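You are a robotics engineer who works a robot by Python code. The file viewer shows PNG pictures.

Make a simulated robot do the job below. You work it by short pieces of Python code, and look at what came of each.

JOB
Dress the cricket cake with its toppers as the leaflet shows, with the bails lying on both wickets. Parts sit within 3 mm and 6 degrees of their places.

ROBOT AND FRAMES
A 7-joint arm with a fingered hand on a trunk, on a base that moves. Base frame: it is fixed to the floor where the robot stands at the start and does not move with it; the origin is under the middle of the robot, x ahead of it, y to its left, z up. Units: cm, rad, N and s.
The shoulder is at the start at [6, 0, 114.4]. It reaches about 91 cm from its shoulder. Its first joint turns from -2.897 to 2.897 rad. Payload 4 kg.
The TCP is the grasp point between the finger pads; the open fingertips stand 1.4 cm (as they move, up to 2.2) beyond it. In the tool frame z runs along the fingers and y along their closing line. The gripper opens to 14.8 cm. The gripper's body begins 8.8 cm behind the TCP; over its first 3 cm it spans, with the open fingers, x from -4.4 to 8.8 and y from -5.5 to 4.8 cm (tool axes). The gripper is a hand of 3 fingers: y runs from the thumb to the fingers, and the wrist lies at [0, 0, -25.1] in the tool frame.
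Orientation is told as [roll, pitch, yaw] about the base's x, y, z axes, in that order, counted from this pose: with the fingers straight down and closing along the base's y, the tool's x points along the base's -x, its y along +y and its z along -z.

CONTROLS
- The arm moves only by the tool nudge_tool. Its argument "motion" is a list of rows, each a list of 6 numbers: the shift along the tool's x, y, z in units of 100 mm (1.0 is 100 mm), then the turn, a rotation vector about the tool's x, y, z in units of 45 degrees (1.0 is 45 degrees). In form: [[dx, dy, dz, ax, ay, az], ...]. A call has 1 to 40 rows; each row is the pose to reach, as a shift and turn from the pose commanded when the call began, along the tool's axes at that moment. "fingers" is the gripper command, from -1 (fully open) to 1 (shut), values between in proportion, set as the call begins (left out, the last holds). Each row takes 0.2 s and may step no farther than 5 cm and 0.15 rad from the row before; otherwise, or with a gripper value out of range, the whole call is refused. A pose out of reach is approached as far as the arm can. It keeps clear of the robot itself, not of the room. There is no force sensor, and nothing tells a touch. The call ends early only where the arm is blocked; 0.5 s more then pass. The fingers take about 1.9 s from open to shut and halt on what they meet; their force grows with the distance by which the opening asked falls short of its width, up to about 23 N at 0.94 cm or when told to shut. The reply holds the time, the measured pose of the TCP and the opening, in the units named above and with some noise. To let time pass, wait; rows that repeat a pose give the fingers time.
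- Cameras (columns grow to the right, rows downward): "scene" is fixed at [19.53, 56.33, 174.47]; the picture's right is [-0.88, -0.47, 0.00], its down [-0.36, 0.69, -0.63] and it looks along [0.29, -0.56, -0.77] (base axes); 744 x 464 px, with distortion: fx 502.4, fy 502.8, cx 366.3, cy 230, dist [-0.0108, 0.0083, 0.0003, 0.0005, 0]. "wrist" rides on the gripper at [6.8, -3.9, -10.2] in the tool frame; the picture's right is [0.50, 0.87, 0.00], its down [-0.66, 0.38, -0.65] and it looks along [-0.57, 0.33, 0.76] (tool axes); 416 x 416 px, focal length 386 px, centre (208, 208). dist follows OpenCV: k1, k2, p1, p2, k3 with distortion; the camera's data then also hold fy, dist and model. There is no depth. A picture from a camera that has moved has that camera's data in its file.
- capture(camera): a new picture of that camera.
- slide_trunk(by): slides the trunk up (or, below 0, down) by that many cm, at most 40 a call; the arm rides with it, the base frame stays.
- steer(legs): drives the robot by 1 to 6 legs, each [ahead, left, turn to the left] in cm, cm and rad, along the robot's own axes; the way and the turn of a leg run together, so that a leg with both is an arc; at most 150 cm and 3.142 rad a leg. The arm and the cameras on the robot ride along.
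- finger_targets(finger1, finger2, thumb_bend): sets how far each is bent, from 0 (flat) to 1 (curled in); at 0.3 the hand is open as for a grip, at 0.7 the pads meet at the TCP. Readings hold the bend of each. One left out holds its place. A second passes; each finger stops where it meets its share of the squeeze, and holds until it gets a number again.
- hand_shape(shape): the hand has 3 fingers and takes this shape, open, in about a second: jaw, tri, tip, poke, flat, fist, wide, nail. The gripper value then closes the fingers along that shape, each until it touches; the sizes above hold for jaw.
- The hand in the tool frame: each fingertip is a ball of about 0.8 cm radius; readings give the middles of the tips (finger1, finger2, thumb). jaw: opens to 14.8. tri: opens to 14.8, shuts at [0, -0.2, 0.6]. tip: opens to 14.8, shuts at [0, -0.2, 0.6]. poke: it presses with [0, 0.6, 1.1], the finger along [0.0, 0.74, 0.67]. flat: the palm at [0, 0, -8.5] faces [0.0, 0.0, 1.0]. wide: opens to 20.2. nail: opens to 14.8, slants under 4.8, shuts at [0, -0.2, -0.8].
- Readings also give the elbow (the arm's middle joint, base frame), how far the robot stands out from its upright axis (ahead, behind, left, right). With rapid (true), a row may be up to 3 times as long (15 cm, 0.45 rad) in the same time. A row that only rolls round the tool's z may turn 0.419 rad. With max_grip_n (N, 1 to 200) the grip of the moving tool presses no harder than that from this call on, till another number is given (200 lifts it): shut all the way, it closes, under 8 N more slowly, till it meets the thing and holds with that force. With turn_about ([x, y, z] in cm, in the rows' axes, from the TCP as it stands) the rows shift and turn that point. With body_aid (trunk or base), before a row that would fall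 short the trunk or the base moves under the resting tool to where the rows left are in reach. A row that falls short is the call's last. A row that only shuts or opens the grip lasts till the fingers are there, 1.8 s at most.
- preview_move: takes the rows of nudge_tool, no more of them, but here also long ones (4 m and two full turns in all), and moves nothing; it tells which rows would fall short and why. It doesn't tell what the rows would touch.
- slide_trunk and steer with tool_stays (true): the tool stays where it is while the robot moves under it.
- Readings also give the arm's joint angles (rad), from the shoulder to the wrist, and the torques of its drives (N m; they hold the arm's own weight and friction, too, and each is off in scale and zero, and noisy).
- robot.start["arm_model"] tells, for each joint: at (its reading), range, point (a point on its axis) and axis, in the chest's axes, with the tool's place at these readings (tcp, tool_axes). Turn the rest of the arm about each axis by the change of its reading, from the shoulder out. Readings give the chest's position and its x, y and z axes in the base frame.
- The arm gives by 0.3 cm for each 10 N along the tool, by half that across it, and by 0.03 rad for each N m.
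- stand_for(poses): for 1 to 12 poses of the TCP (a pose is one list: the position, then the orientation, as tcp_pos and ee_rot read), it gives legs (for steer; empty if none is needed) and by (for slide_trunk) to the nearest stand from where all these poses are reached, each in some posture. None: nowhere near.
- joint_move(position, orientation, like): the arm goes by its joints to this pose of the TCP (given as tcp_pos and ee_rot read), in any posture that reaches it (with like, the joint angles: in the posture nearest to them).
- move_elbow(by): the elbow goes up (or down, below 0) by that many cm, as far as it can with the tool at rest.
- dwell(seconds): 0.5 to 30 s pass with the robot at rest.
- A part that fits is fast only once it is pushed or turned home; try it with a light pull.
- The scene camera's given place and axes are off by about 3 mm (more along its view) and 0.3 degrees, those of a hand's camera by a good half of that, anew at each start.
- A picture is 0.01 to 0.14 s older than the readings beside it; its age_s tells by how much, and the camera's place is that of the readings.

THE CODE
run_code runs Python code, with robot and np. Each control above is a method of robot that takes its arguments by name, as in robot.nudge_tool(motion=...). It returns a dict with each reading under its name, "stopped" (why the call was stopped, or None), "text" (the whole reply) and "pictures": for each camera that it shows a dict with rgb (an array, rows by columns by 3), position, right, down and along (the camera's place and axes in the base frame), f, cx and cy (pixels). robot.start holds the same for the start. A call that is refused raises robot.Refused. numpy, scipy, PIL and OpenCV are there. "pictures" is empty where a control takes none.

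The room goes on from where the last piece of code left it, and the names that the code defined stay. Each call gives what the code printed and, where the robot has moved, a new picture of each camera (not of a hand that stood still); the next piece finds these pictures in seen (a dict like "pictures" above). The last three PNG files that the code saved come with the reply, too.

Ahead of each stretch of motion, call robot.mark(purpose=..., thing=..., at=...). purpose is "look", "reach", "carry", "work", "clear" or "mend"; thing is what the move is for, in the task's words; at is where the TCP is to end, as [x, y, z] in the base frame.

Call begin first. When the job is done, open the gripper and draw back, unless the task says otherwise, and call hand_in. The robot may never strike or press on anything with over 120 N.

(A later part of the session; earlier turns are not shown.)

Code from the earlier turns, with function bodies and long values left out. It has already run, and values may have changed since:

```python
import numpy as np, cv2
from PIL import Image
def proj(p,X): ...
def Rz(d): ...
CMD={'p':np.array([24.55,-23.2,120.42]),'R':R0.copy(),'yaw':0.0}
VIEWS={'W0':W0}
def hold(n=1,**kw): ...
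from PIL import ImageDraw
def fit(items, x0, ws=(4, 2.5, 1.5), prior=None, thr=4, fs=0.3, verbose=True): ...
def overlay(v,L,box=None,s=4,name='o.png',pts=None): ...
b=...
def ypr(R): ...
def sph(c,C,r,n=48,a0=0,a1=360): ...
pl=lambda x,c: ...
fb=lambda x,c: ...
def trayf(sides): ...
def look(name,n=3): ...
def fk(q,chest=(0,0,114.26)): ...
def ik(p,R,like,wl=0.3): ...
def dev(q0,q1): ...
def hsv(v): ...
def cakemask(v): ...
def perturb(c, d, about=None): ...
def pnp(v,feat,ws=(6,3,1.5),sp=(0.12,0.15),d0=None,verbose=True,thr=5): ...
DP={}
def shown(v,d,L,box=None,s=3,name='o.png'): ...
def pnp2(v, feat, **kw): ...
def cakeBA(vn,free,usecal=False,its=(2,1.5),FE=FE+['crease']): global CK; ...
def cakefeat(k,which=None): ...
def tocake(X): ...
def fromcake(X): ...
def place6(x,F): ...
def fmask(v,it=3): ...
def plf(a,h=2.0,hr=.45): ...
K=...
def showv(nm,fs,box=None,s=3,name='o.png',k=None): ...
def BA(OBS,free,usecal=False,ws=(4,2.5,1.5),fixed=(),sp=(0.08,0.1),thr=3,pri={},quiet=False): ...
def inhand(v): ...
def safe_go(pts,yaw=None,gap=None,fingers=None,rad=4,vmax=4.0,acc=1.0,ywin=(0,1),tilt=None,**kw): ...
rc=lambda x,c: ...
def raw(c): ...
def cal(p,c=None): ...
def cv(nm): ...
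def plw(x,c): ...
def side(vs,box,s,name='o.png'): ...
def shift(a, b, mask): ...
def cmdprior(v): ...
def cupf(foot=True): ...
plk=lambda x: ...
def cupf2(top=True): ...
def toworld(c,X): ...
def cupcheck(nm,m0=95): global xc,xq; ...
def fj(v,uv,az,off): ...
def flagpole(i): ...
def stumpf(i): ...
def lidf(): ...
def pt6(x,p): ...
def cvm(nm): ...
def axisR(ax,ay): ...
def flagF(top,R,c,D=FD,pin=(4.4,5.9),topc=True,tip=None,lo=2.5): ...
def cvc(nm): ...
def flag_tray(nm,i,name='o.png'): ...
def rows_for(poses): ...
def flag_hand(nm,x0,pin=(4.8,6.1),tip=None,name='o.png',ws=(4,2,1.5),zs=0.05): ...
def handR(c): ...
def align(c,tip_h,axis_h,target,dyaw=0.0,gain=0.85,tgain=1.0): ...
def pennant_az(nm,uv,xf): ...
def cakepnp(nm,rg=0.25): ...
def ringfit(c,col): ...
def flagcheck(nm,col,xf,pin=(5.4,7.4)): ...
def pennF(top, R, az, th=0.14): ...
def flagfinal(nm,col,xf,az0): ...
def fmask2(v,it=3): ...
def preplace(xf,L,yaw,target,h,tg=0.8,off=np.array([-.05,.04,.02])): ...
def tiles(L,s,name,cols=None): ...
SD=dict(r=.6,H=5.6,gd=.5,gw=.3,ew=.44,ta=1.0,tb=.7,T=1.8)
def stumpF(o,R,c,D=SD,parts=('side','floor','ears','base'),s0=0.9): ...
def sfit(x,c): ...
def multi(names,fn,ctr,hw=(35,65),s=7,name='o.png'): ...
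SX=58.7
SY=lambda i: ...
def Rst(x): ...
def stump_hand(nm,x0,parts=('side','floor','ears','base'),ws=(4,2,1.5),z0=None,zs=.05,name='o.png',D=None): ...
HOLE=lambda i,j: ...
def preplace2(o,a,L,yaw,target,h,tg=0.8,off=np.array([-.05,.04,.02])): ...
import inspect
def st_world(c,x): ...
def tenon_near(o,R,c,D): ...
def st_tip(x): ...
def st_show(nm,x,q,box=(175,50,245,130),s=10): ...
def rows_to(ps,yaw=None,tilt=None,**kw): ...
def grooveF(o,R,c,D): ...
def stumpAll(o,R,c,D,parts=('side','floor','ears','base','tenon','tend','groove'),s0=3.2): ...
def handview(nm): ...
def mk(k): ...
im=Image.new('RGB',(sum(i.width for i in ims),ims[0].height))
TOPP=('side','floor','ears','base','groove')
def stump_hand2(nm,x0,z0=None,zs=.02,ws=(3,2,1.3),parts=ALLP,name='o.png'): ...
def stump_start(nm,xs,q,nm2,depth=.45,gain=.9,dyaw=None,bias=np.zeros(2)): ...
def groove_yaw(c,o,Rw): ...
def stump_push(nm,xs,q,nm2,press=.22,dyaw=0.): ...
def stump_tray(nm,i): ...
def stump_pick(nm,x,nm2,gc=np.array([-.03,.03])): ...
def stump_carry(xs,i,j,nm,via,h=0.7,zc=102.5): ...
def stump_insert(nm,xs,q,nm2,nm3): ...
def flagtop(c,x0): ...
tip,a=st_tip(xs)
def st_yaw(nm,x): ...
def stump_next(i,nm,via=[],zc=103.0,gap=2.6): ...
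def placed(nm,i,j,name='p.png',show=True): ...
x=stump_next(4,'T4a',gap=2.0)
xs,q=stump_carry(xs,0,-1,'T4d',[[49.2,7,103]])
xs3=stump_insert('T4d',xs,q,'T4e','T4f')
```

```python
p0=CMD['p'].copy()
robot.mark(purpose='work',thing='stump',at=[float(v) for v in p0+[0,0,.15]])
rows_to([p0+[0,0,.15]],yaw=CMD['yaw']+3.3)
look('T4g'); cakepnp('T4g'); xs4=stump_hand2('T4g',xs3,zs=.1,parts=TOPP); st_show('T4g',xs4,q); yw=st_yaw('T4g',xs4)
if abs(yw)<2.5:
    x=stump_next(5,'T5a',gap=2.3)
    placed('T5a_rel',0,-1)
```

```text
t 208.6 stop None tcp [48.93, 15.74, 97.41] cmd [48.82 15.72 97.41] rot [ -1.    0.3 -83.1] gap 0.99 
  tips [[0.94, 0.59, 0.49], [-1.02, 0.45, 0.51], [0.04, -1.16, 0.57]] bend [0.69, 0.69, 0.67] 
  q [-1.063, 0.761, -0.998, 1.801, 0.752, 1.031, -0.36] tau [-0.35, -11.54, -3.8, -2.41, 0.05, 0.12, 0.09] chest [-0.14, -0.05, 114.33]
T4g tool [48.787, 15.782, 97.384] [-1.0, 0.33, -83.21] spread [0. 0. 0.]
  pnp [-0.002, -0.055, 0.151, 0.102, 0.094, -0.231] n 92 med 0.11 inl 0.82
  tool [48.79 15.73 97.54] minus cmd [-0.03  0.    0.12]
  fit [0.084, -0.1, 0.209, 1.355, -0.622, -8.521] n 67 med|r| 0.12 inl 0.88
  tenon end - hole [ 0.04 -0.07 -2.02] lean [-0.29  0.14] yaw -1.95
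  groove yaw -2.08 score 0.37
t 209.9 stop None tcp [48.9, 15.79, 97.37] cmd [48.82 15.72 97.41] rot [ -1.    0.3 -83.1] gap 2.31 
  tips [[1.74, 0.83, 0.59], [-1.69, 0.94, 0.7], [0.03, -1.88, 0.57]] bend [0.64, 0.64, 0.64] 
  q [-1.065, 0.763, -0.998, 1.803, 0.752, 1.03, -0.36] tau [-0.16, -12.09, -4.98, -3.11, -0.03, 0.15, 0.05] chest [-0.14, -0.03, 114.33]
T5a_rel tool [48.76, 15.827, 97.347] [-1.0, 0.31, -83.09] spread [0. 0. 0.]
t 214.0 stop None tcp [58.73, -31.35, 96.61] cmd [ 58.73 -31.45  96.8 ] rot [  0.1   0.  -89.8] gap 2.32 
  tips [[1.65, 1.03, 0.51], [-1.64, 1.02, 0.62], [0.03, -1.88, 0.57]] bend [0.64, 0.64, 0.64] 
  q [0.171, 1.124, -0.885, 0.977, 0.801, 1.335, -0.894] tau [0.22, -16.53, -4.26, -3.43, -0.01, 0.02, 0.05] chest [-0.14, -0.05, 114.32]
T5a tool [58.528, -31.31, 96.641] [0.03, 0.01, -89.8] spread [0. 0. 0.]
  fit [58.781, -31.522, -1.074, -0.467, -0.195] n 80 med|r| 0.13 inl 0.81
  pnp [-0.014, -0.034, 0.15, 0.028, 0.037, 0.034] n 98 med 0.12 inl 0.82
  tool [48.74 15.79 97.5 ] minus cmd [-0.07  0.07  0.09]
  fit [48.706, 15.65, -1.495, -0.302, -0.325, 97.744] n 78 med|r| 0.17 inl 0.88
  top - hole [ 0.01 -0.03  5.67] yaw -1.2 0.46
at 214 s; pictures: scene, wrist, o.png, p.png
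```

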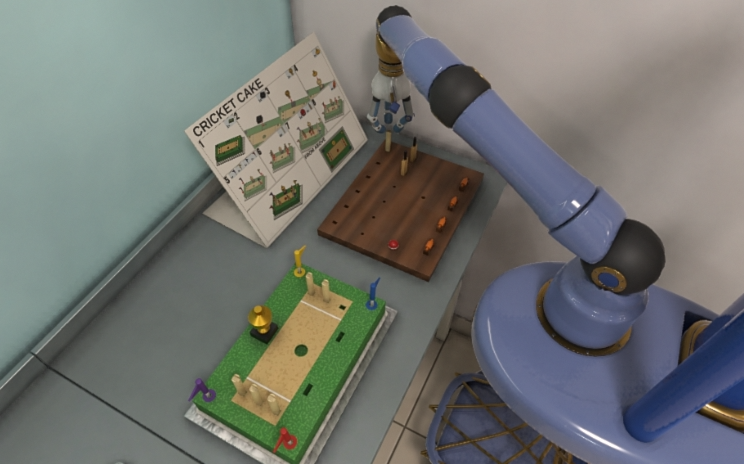

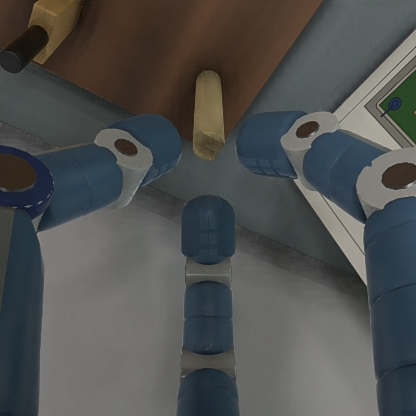

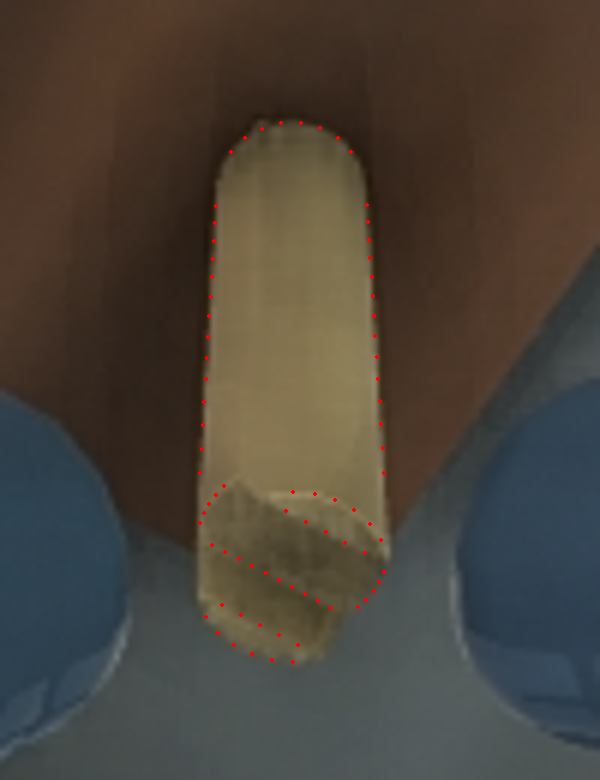

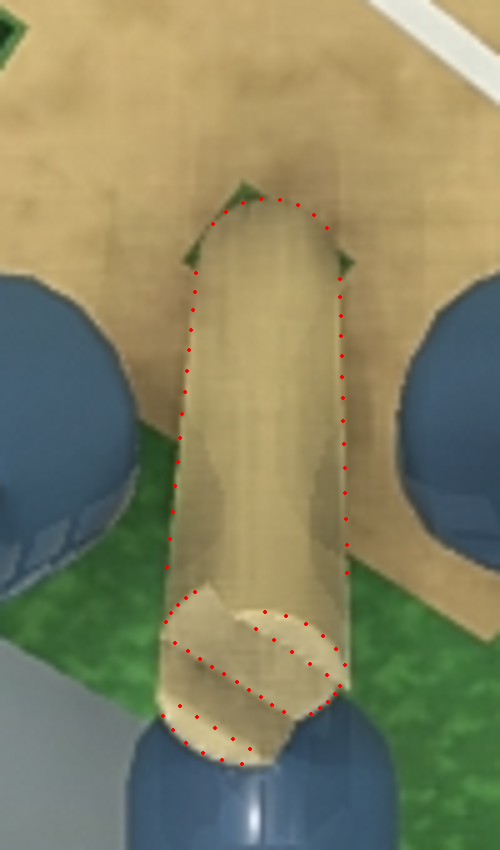

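```python
xs=stump_pick('T5a',x,'T5c',gc=np.array([0.03,-0.02]))
assert np.abs(xs[:2]).max()<.35 and np.abs(xs[3:5]).max()<4
xs,q=stump_carry(xs,-1,-1,'T5d',[[45.8,6,103]])
```

```text
d [ 0.07 -0.04]
t 215.2 stop None tcp [58.83, -31.41, 93.79] cmd [ 58.8  -31.49  93.85] rot [  0.1  -0.1 -89.8] gap 2.32 
  tips [[1.65, 1.03, 0.51], [-1.64, 1.02, 0.62], [0.03, -1.88, 0.57]] bend [0.64, 0.64, 0.64] 
  q [0.178, 1.162, -0.859, 0.986, 0.812, 1.283, -0.901] tau [0.04, -17.07, -4.7, -3.13, 0.02, 0.13, 0.03] chest [-0.13, -0.06, 114.32]
t 216.3 stop None tcp [58.82, -31.41, 93.81] cmd [ 58.8  -31.49  93.85] rot [  0.1  -0.1 -89.8] gap 0.76 
  tips [[1.1, 0.64, 0.67], [-0.93, 0.59, 0.57], [0.02, -0.98, 0.6]] bend [0.68, 0.68, 0.68] 
  q [0.178, 1.162, -0.86, 0.986, 0.812, 1.283, -0.901] tau [0.08, -16.87, -4.51, -3.01, 0.0, 0.12, 0.06] chest [-0.13, -0.05, 114.31]
T5c tool [58.672, -31.414, 93.788] [0.0, -0.07, -89.82] spread [0. 0. 0.]
  fit [-0.005, 0.142, 0.122, -1.603, -0.033, 0.039] n 70 med|r| 0.09 inl 0.97
t 220.5 stop None tcp [45.42, 15.45, 100.3] cmd [ 45.27  15.62 100.31] rot [  1.2   0.1 -90. ] gap 0.95 
  tips [[1.12, 0.72, 0.65], [-1.02, 0.62, 0.47], [0.01, -0.95, 0.47]] bend [0.68, 0.69, 0.68] 
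  q [-1.257, 0.668, -1.152, 1.946, 0.733, 1.002, -0.237] tau [-0.27, -10.21, -4.53, -3.07, 0.07, 0.02, 0.0] chest [-0.14, -0.05, 114.32]
T5d tool [45.256, 15.753, 100.234] [1.23, 0.1, -89.85] spread [0. 0. 0.]
  pnp [-0.007, -0.081, 0.124, 0.05, -0.054, 0.005] n 99 med 0.12 inl 0.86
  tool [ 45.25  15.67 100.36] minus cmd [-0.02  0.05  0.05]
  fit [0.001, 0.267, 0.164, -3.147, -0.143, 0.328] n 97 med|r| 0.12 inl 0.9
  tenon end - hole [-0.03 -0.    0.77] lean [ 1.86 -0.  ] yaw 0.48
  groove yaw -0.64 score 0.68
at 221 s; pictures: scene, wrist, q.png, o.png, p.png
```

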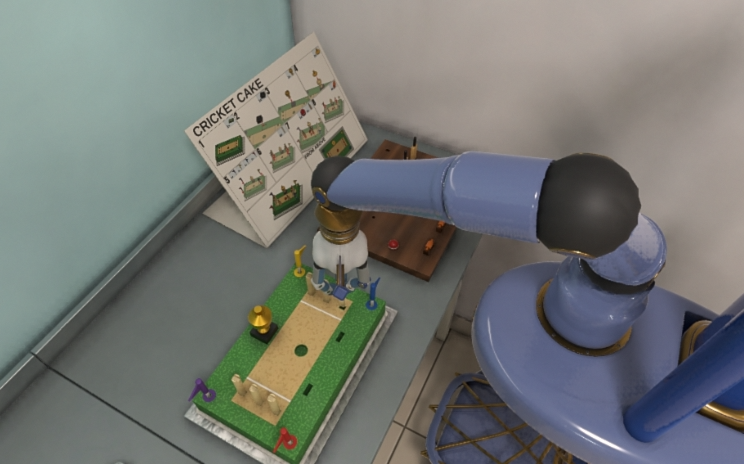

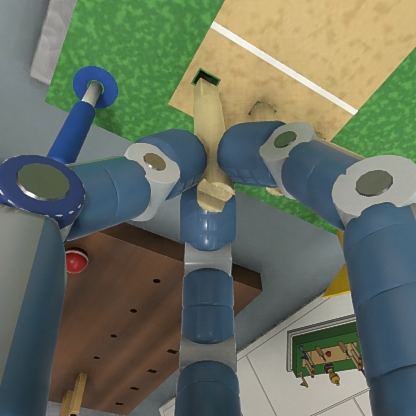

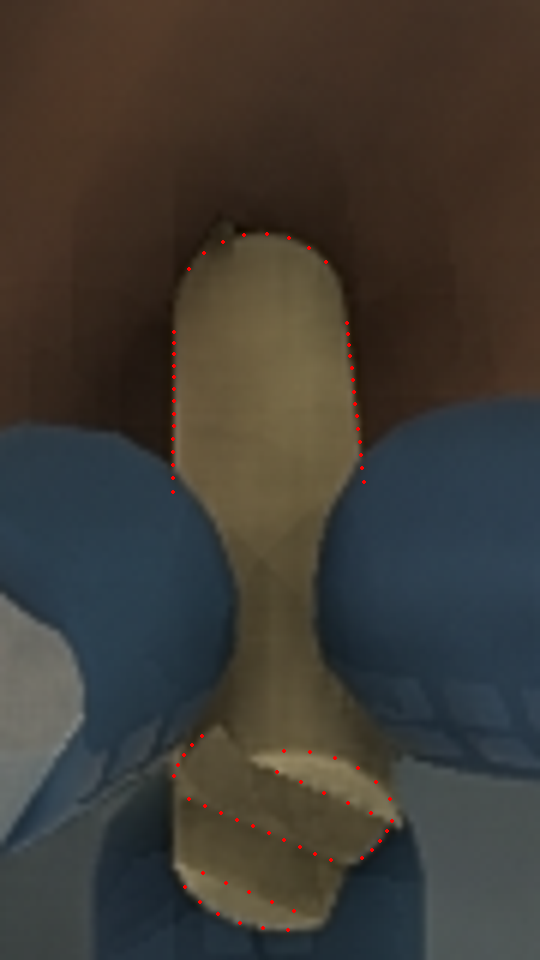

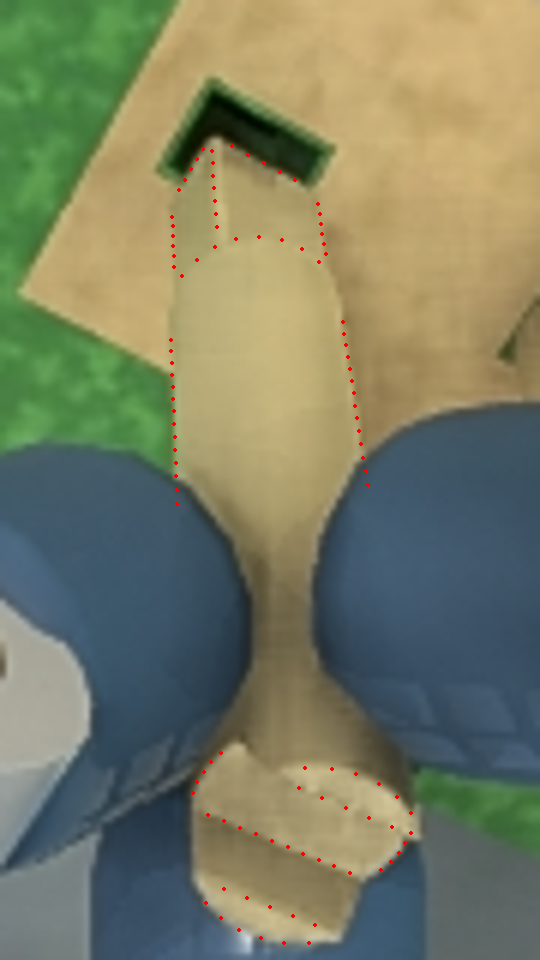

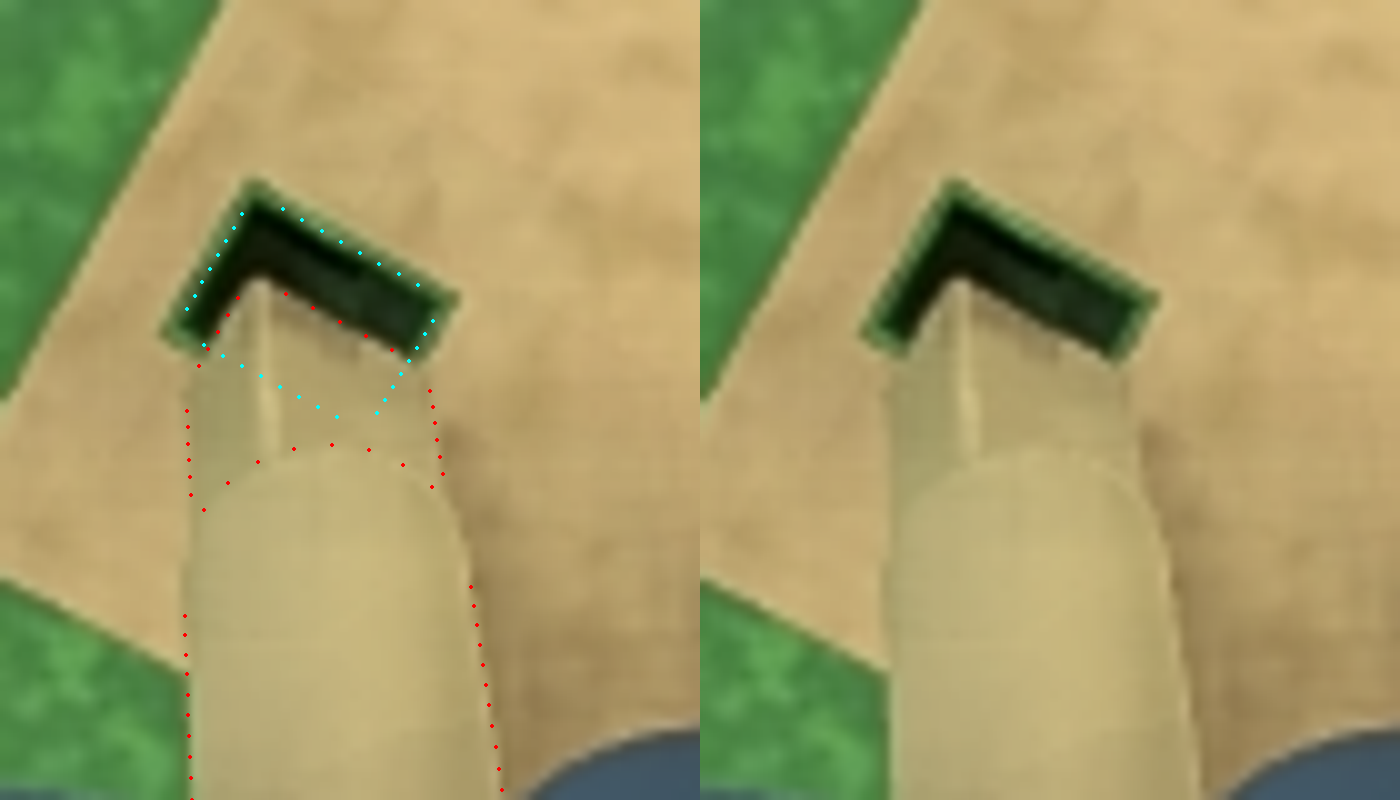

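```python
xs3=stump_insert('T5d',xs,q,'T5e','T5f')
```

```text
tip [ -3.43 -11.     0.77] err [ 0.03  0.   -0.77] lean [-0. -0.  0.] dyaw 0.0
t 222.1 stop None tcp [45.37, 15.67, 99.05] cmd [45.3  15.62 99.1 ] rot [  1.2   0.1 -90. ] gap 0.85 
  tips [[1.12, 0.72, 0.65], [-1.02, 0.62, 0.47], [0.01, -0.95, 0.47]] bend [0.68, 0.69, 0.68] 
  q [-1.239, 0.681, -1.124, 1.96, 0.754, 0.972, -0.253] tau [-0.21, -10.54, -4.94, -3.39, -0.1, 0.14, 0.07] chest [-0.14, -0.03, 114.32]
T5e tool [45.17, 15.649, 99.054] [1.15, 0.23, -89.95] spread [0. 0. 0.]
  pnp [0.022, -0.024, 0.057, -0.004, -0.106, 0.133] n 106 med 0.14 inl 0.84
  tool [45.19 15.62 99.11] minus cmd [-0.11  0.    0.01]
  fit [-0.025, 0.236, 0.178, -1.927, -0.432, -0.389] n 85 med|r| 0.17 inl 0.89
  tenon end - hole [ 0.04 -0.05 -0.47] lean [0.67 0.21] yaw -0.22
  entered: True lag 0.01
t 223.1 stop None tcp [45.14, 15.53, 97.44] cmd [45.19 15.64 97.32] rot [  1.3   0.2 -89.9] gap 0.86 
  tips [[1.12, 0.72, 0.65], [-1.02, 0.62, 0.47], [0.01, -0.95, 0.47]] bend [0.68, 0.69, 0.68] 
  q [-1.215, 0.702, -1.087, 1.974, 0.782, 0.935, -0.272] tau [0.29, -9.17, -3.57, -1.84, 0.16, 0.03, 0.03] chest [-0.15, -0.03, 114.33]
T5f tool [45.119, 15.689, 97.467] [1.22, 0.07, -89.98] spread [0. 0. 0.]
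  pnp [0.035, -0.027, 0.052, 0.053, -0.037, 0.122] n 94 med 0.14 inl 0.85
  tool [45.15 15.66 97.52] minus cmd [-0.04  0.02  0.2 ]
  fit [-0.03, 0.23, 0.204, -1.813, -0.579, -1.657] n 70 med|r| 0.2 inl 0.86
  tenon end - hole [ 0.01 -0.04 -2.04] lean [0.55 0.46] yaw -1.53
  groove yaw -1.19 score 1.16
at 223 s; pictures: scene, wrist, q.png, o.png, p.png
```

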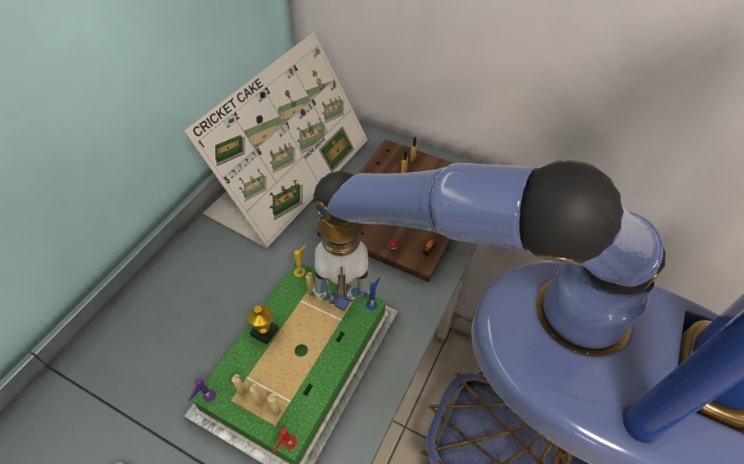

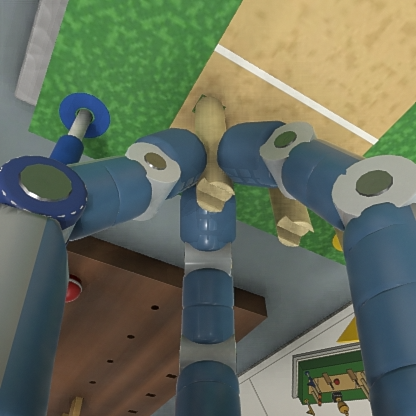

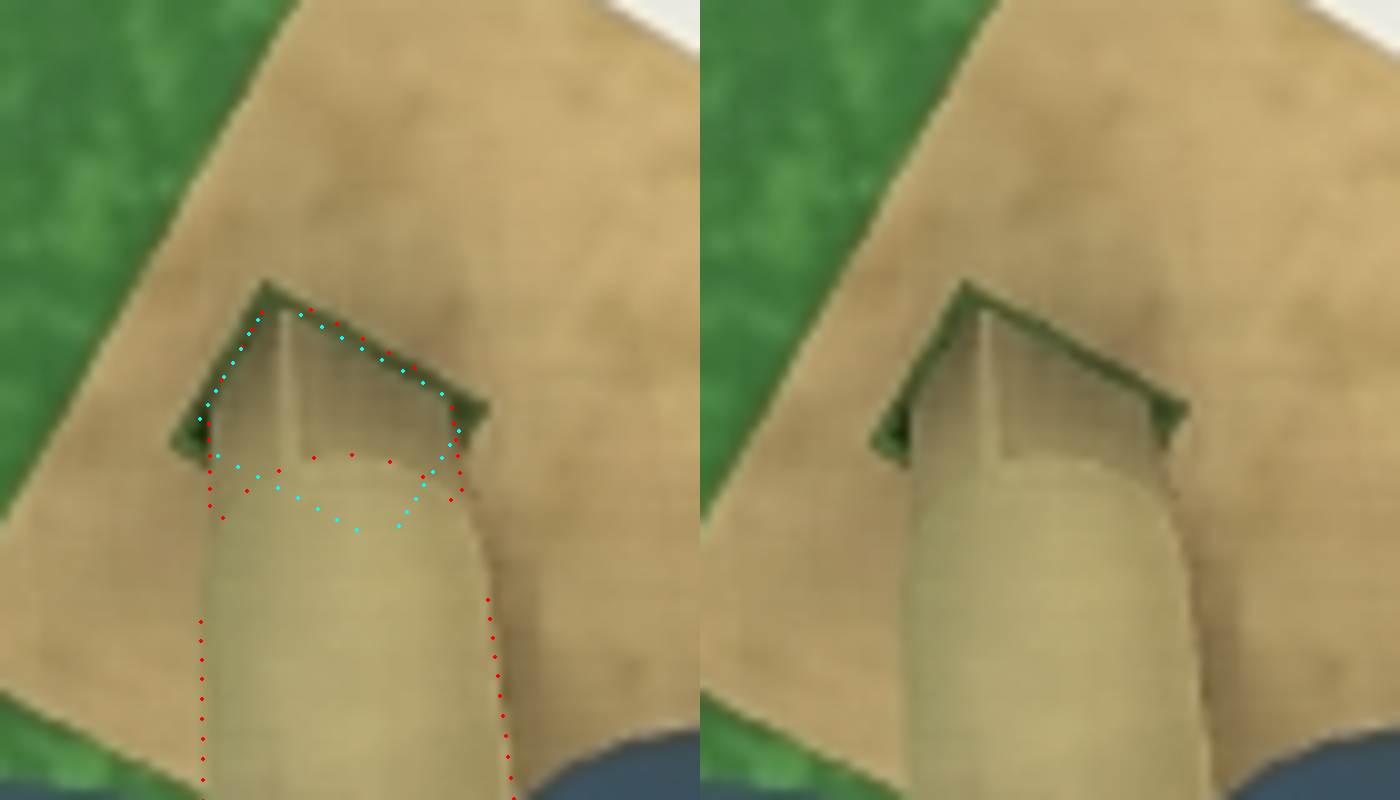

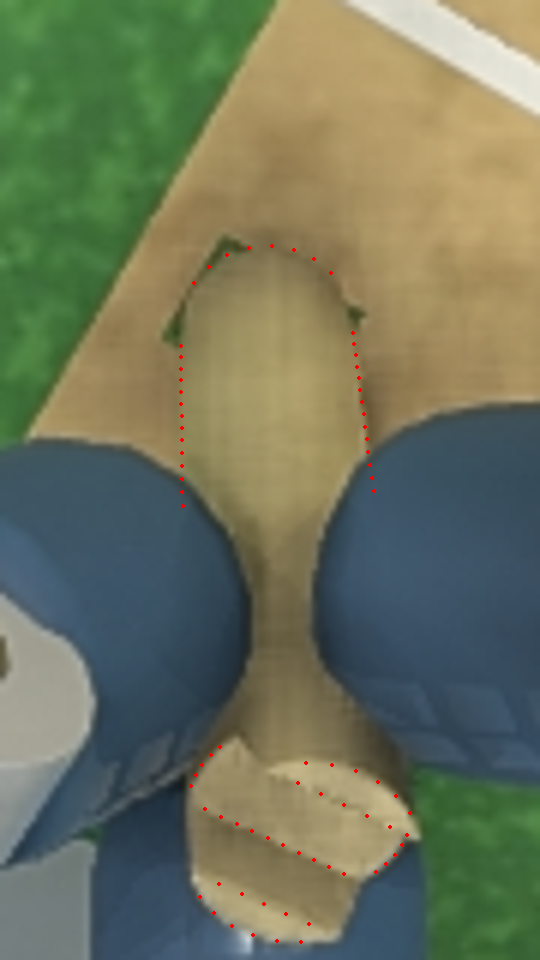

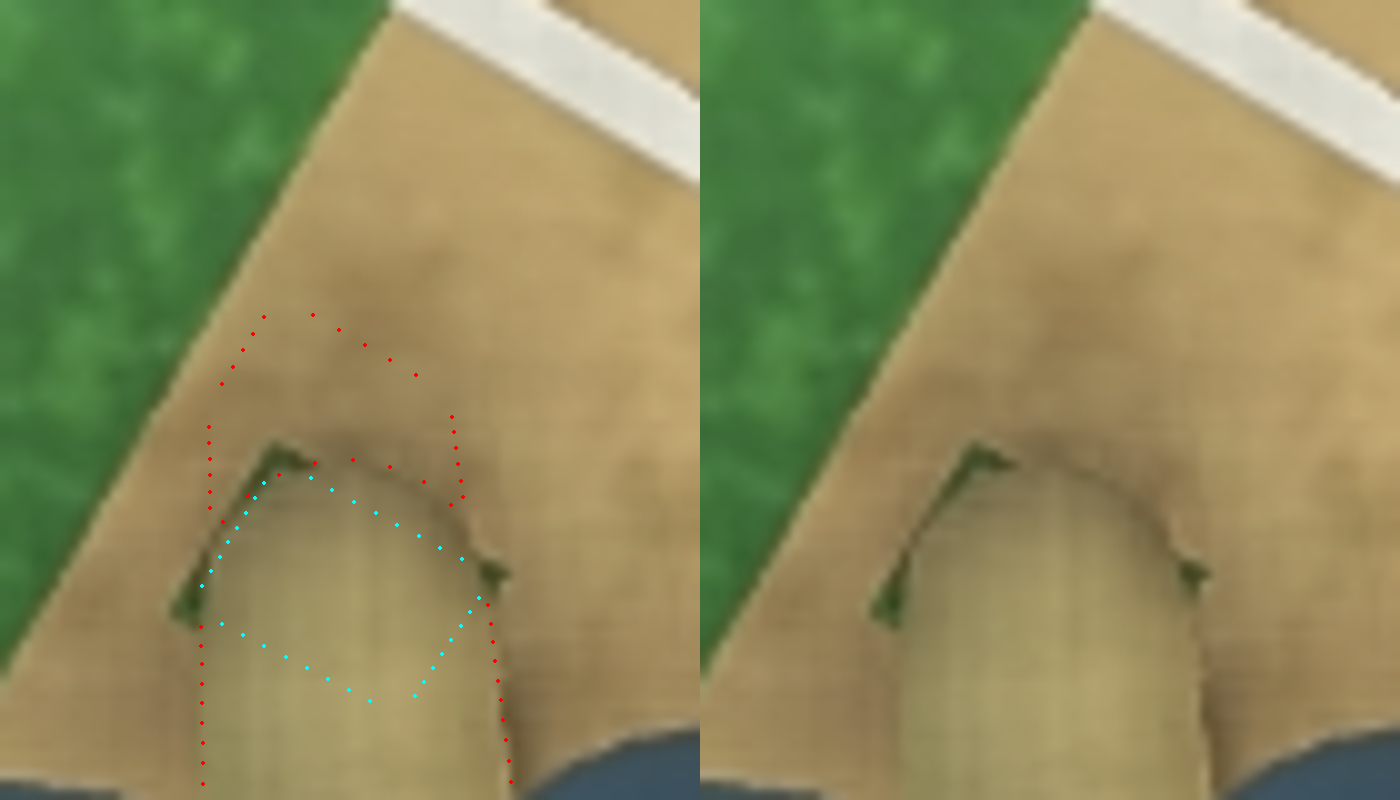

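```python
print(list(VIEWS.keys()))
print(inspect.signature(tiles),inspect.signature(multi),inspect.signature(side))
def anycam(nm):
    try: return cv(nm) if nm in DP else cvc(nm)
    except Exception as e: return cal(VIEWS[nm])
def sheet(P,rad,names=None,size=300,cols=4,name='o.png',maxd=45,L=None,maxn=12):
    P=np.array(P,float); out=[]
    for nm in (names or VIEWS):
        if VIEWS[nm]['rgb'].shape[0]!=416 and names is None: continue
        c=anycam(nm); d=(P-c['position'])@c['along']
        if d<3 or d>maxd: continue
        u=proj(c,P[None])[0]
        if not(5<u[0]<c['rgb'].shape[1]-5 and 5<u[1]<c['rgb'].shape[0]-5): continue
        if names is None:
            m=fmask2(c,1)
            uu=(int(u[1]),int(u[0]))
            if m[uu]: continue
        out.append((d,nm,c,u))
    if names is None: out.sort(key=lambda t:t[0])
    out=out[:maxn]; im=Image.new('RGB',(size*cols,size*((len(out)+cols-1)//cols)))
    for k,(d,nm,c,u) in enumerate(out):
        h=rad*c['f']/d; box=(u[0]-h,u[1]-h,u[0]+h,u[1]+h)
        t=Image.fromarray(c['rgb']).transform((size,size),Image.EXTENT,box,Image.BICUBIC); dr=ImageDraw.Draw(t); dr.text((3,3),f'{nm} d={d:.0f}',fill='white')
        if L:
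            for kk,X in enumerate(L(c)):
                if isinstance(X,tuple): X=X[0]
                for w in proj(c,np.array(X).reshape(-1,3)):
                    a,b=(w-u+h)*size/(2*h); dr.ellipse([a-1.2,b-1.2,a+1.2,b+1.2],fill=['cyan','lime','magenta','yellow'][kk%4])
        im.paste(t,((k%cols)*size,(k//cols)*size))
    im.save(name); return [o[1] for o in out]
print(sheet([44.15,-4.35,89.1],2.0))
print(sheet([37.2,-14.4,89.5],3.0,name='p.png'))
print(sheet([51.65,-25.95,91.5],5.0,name='q.png'))
```

```text
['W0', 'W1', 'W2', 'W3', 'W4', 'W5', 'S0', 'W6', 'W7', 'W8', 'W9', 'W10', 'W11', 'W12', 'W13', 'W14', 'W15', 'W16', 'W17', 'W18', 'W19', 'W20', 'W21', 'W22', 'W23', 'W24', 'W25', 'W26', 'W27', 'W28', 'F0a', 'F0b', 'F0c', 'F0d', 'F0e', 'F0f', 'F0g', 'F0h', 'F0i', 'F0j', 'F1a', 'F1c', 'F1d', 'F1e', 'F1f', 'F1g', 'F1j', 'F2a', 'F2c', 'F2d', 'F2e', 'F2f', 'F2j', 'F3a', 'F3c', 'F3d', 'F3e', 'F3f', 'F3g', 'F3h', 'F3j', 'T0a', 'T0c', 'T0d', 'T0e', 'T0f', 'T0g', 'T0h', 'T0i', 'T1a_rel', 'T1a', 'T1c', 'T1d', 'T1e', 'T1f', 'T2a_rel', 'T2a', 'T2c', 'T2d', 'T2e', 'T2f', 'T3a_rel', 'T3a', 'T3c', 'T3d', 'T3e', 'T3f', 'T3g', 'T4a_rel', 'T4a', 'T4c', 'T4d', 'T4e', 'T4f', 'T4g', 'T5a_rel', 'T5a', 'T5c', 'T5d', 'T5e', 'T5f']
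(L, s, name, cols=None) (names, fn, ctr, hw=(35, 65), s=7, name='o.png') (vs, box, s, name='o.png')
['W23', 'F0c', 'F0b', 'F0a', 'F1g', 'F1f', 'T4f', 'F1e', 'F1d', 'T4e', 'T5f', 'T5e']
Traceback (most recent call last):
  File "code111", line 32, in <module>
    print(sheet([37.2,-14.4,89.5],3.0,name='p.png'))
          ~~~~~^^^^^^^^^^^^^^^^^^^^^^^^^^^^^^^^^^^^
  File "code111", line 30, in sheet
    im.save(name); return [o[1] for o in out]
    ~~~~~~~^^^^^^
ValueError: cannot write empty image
at 223 s; pictures: o.png
```

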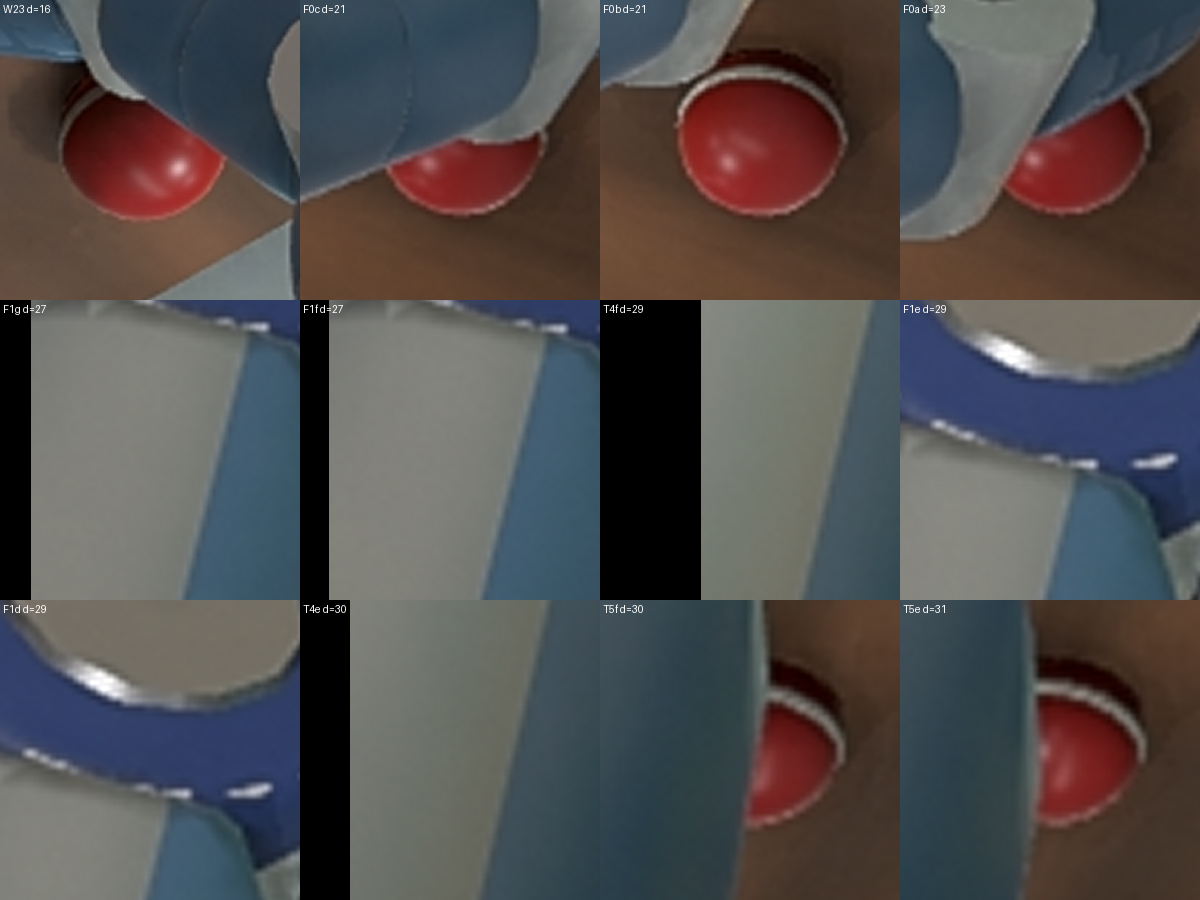

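```python
def sheet(P,rad,names=None,size=300,cols=4,name='o.png',maxd=60,L=None,maxn=12):
    P=np.array(P,float); out=[]
    for nm in (names or VIEWS):
        if VIEWS[nm]['rgb'].shape[0]!=416 and names is None: continue
        c=anycam(nm); d=(P-c['position'])@c['along']
        if names is None and (d<3 or d>maxd): continue
        u=proj(c,P[None])[0]
        if not(5<u[0]<c['rgb'].shape[1]-5 and 5<u[1]<c['rgb'].shape[0]-5): continue
        if names is None and not fmask2(c,1)[int(u[1]),int(u[0])]: continue
        out.append((d,nm,c,u))
    if names is None: out.sort(key=lambda t:t[0])
    out=out[:maxn]
    if not out: return []
    im=Image.new('RGB',(size*min(cols,len(out)),size*((len(out)+cols-1)//cols)))
    for k,(d,nm,c,u) in enumerate(out):
        h=rad*c['f']/d; box=(u[0]-h,u[1]-h,u[0]+h,u[1]+h)
        t=Image.fromarray(c['rgb']).transform((size,size),Image.EXTENT,box,Image.BICUBIC); dr=ImageDraw.Draw(t); dr.text((3,3),f'{nm} d={d:.0f}',fill='white')
        if L:
            for kk,X in enumerate(L(c)):
                if isinstance(X,tuple): X=X[0]
                for w in proj(c,np.array(X).reshape(-1,3)):
                    a,b=(w-u+h)*size/(2*h); dr.ellipse([a-1.2,b-1.2,a+1.2,b+1.2],fill=['cyan','lime','magenta','yellow'][kk%4])
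        im.paste(t,((k%cols)*size,(k//cols)*size))
    im.save(name); return [o[1] for o in out]
print(sheet([44.15,-4.35,89.1],2.0,maxn=8))
print(sheet([37.2,-14.4,89.5],3.0,name='p.png',maxn=8), sheet([37.2,-7.4,89.5],3.0,name='r.png',maxn=8))
print(sheet([51.65,-25.95,91.5],5.0,name='q.png',maxn=8))
a=Image.open('p.png'); b=Image.open('r.png'); im=Image.new('RGB',(max(a.width,b.width),a.height+b.height)); im.paste(a,(0,0)); im.paste(b,(0,a.height)); im.save('p.png'); Image.open('o.png').save('o.png')
```

```text
['W24', 'W22', 'F1j', 'T4d', 'T3a_rel', 'T2f', 'T2e', 'T2d']
['F3a', 'F0c', 'F0b', 'F0a'] []
['W15', 'F3c', 'W14', 'T4e', 'T3d']
Traceback (most recent call last):
  File "code112", line 28, in <module>
    a=Image.open('p.png'); b=Image.open('r.png'); im=Image.new('RGB',(max(a.width,b.width),a.height+b.height)); im.paste(a,(0,0)); im.paste(b,(0,a.height)); im.save('p.png'); Image.open('o.png').save('o.png')
                             ~~~~~~~~~~^^^^^^^^^
FileNotFoundError: [Errno 2] No such file or directory: 'r.png'
at 223 s; pictures: o.png, p.png, q.png
```

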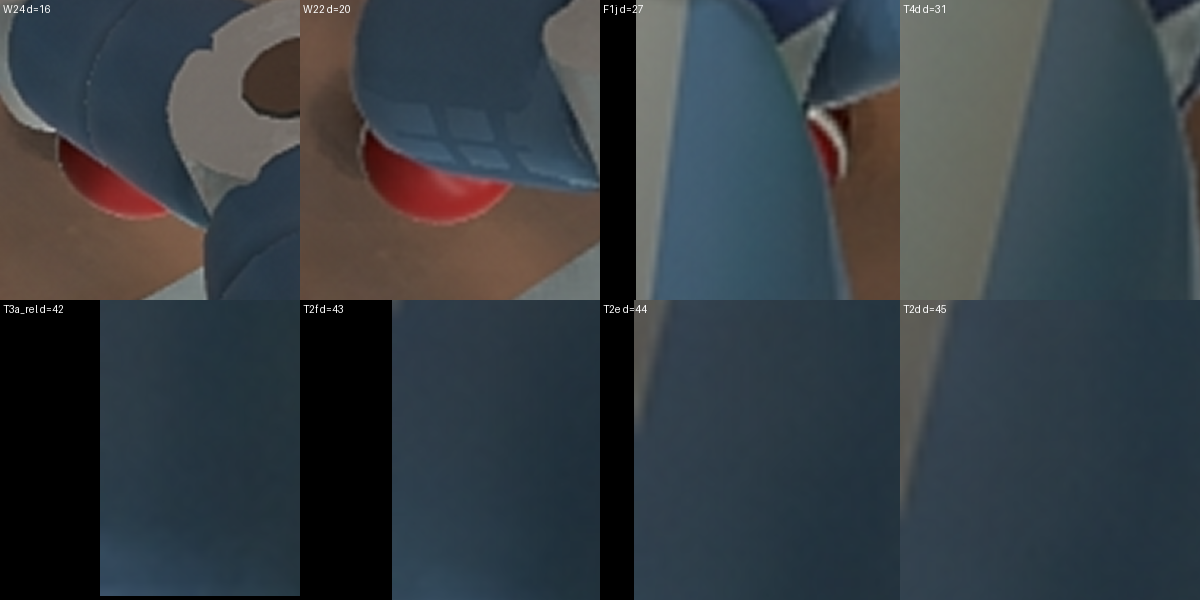

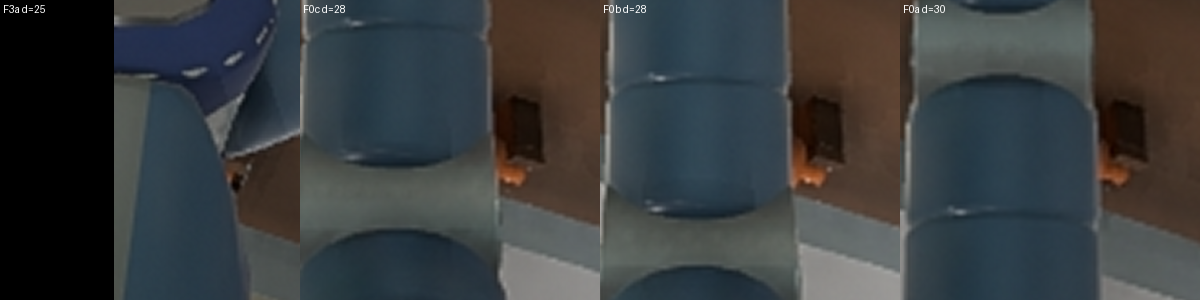

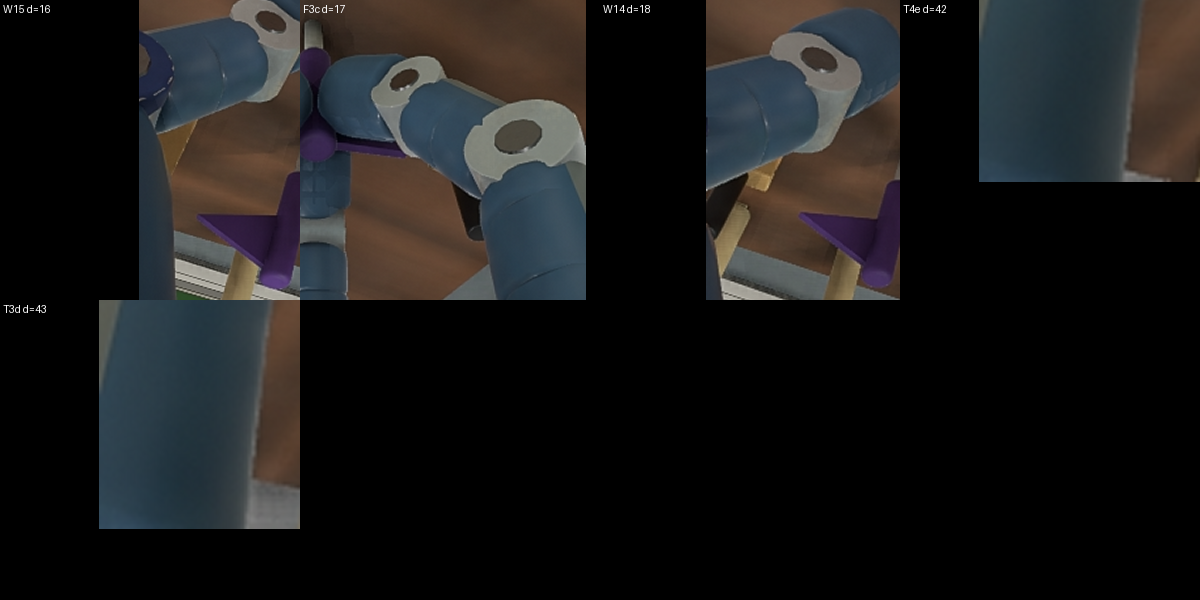

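```python
def sheet(P,rad,names=None,size=300,cols=4,name='o.png',maxd=60,L=None,maxn=12):
    P=np.array(P,float); out=[]
    for nm in (names or VIEWS):
        if VIEWS[nm]['rgb'].shape[0]!=416 and names is None: continue
        c=anycam(nm); d=(P-c['position'])@c['along']
        if names is None and (d<3 or d>maxd): continue
        u=proj(c,P[None])[0]
        if not(5<u[0]<c['rgb'].shape[1]-5 and 5<u[1]<c['rgb'].shape[0]-5): continue
        px=c['rgb'][int(u[1])-2:int(u[1])+3,int(u[0])-2:int(u[0])+3].reshape(-1,3).mean(0)
        if names is None and px[0]<px[2]*1.3: continue
        out.append((d,nm,c,u))
    if names is None: out.sort(key=lambda t:t[0])
    out=out[:maxn]
    if not out: return []
    im=Image.new('RGB',(size*min(cols,len(out)),size*((len(out)+cols-1)//cols)))
    for k,(d,nm,c,u) in enumerate(out):
        h=rad*c['f']/d; box=(u[0]-h,u[1]-h,u[0]+h,u[1]+h)
        t=Image.fromarray(c['rgb']).transform((size,size),Image.EXTENT,box,Image.BICUBIC); dr=ImageDraw.Draw(t); dr.text((3,3),f'{nm} d={d:.0f}',fill='white')
        if L:
            for kk,X in enumerate(L(c)):
                if isinstance(X,tuple): X=X[0]
                for w in proj(c,np.array(X).reshape(-1,3)):
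                    a,b=(w-u+h)*size/(2*h); dr.ellipse([a-1.2,b-1.2,a+1.2,b+1.2],fill=['cyan','lime','magenta','yellow'][kk%4])
        im.paste(t,((k%cols)*size,(k//cols)*size))
    im.save(name); return [o[1] for o in out]
print(sheet([44.15,-4.35,89.1],2.0,maxn=8))
for yy in (-7.35,-14.4,-21.4,-28.5): print(yy,sheet([37.2,yy,89.5],3.0,name=f'b{int(-yy)}.png',maxn=4))
import os
L=[Image.open(f'b{k}.png') for k in (7,14,21,28) if os.path.exists(f'b{k}.png')]
im=Image.new('RGB',(1200,300*len(L)))
for k,a in enumerate(L): im.paste(a,(0,300*k))
sheet([44.15,-4.35,89.1],2.0,maxn=8); im.save('p.png')
print(sheet([51.65,-25.95,90.5],5.5,name='q.png',maxn=8))
```

```text
['W23', 'F0c', 'F0b', 'F0a', 'T5e', 'T5d', 'W1', 'W0']
-7.35 ['F0c', 'F0b', 'F0a', 'W0']
-14.4 ['W0']
-21.4 ['F3c', 'F3a', 'F0c', 'F0b']
-28.5 ['W2', 'W3', 'W1', 'F0b']
['T4c', 'T4a', 'W2', 'W3', 'T3a', 'W1', 'T4d', 'T5e']
at 223 s; pictures: o.png, p.png, q.png
```

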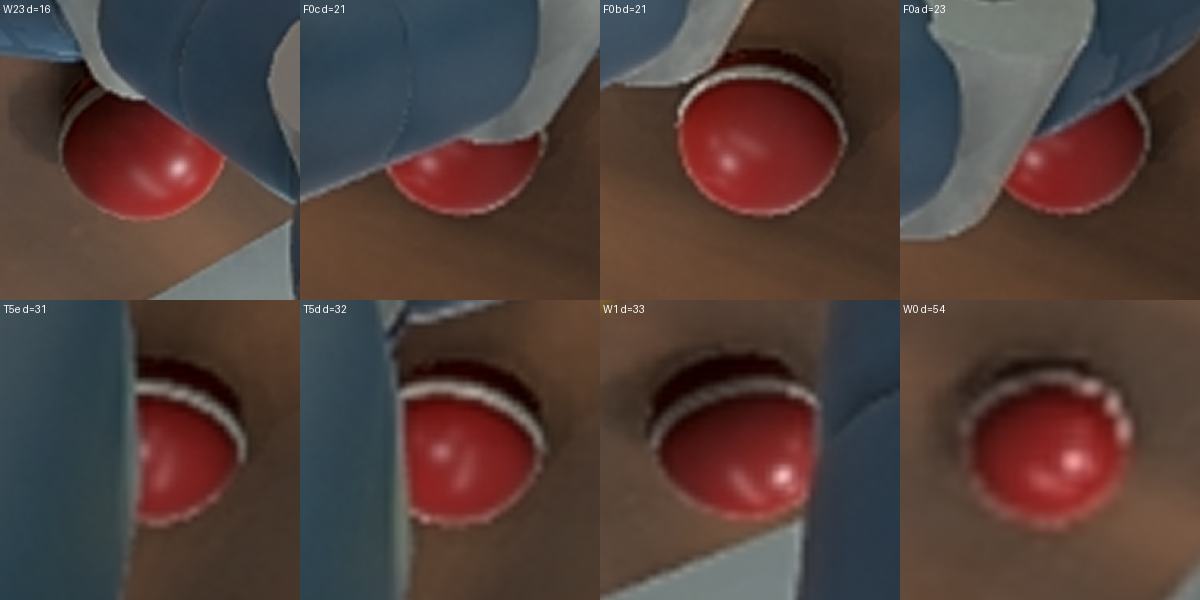

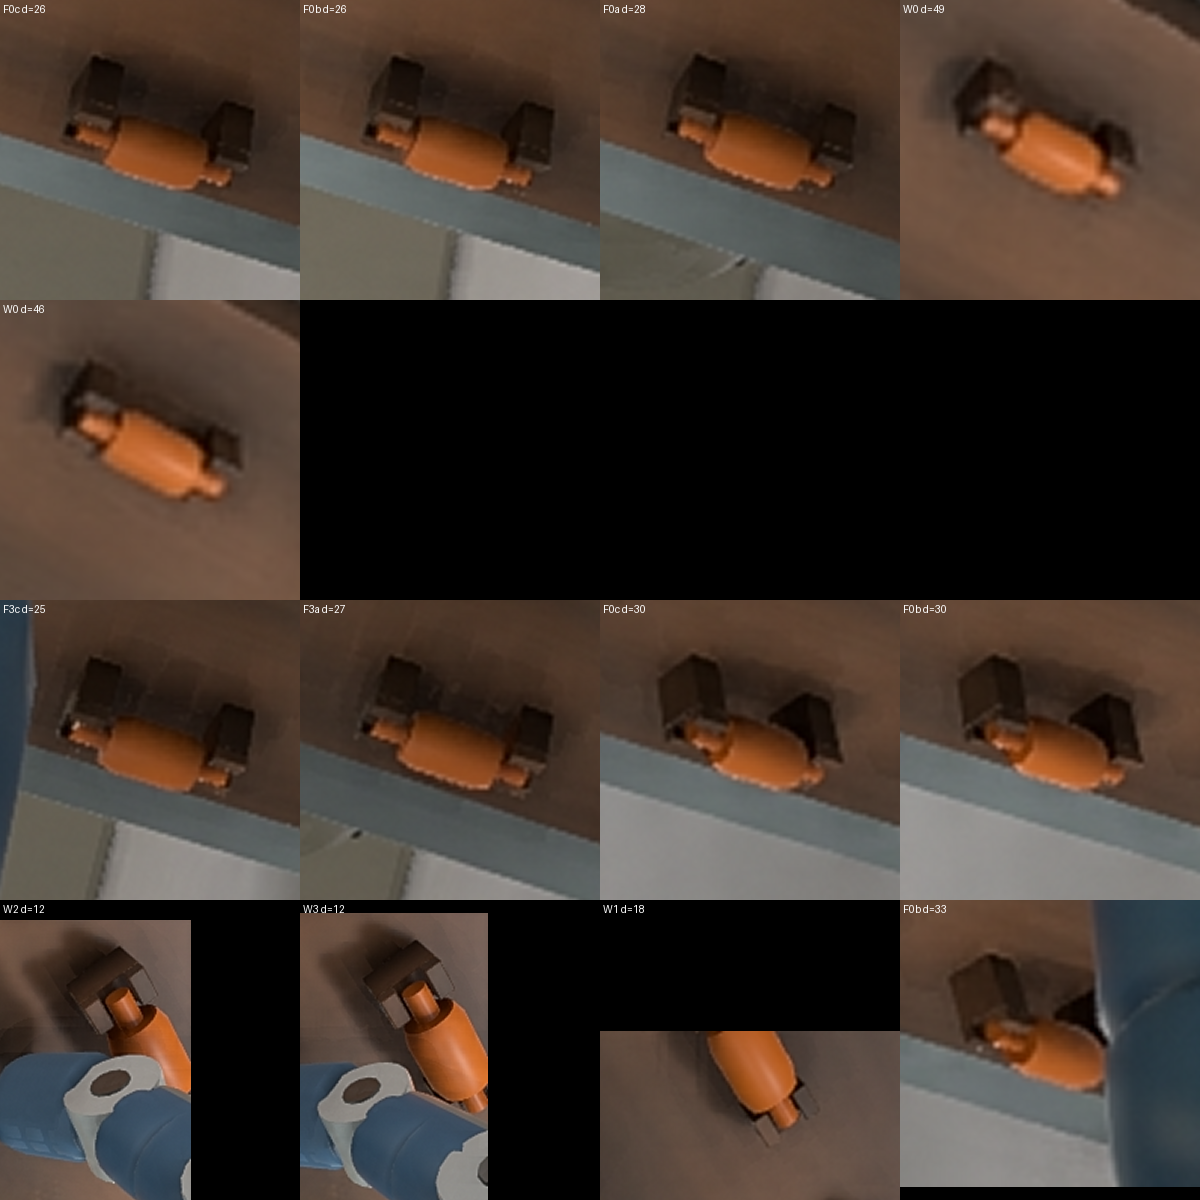

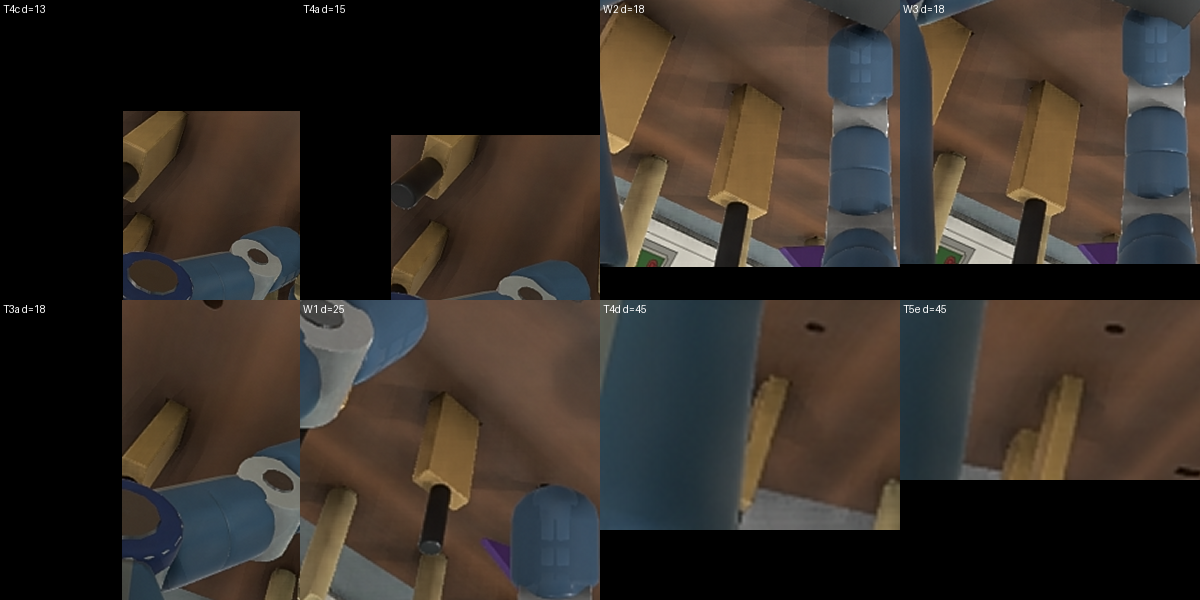

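```python
def camm(nm):
    c=dict(anycam(nm)); c['done']=True; c['mask']=fmask2(c,2); return c
def farhalf(c,C,r,n=40,lim=0.15):
    X,T=sph(c,np.array(C),r,n); k=(X[:,2]-C[2])>lim*r; return X[k],T[k]
cs=[camm(n) for n in ('F0b','W23','T5d','W1','F0a','W22')]
def ballF(c,C,r,n=18):
    # upper part of the silhouette, fixed number of points
    C=np.array(C); v=C-c['position']; d=np.linalg.norm(v); v/=d; up=np.array([0,0,1.])-v*v[2]; up/=np.linalg.norm(up); s=np.cross(v,up)
    a=np.radians(np.linspace(-75,75,n)); rr=r*np.sqrt(1-(r/d)**2); C2=C-v*r*r/d
    return C2+rr*(np.cos(a)[:,None]*up+np.sin(a)[:,None]*s), -np.sin(a)[:,None]*up+np.cos(a)[:,None]*s
fn=lambda x,c: ballF(c,x[:3],x[3])
xb=fit([(c,fn) for c in cs],[44.15,-4.35,88.9,1.08],ws=(5,3,2))
def seamF(c,C,r,ax=np.array([0,0,1.]),dz=0,n=16,span=80):
    C=np.array(C); v=c['position']-C; e1=v-ax*(v@ax); e1/=np.linalg.norm(e1); e2=np.cross(ax,e1); a=np.radians(np.linspace(-span,span,n))
    return C+ax*dz+r*(np.cos(a)[:,None]*e1+np.sin(a)[:,None]*e2), -np.sin(a)[:,None]*e1+np.cos(a)[:,None]*e2
sheet(xb[:3],1.7,names=['F0b','W23','T5d','W1','F0a','W22'],size=400,cols=3,L=lambda c:[fn(xb,c),seamF(c,xb[:3],xb[3]+.02)])
```

```text
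fit [44.209, -4.418, 88.851, 1.063] n 95 med|r| 0.39 inl 0.61
at 223 s; pictures: o.png
```

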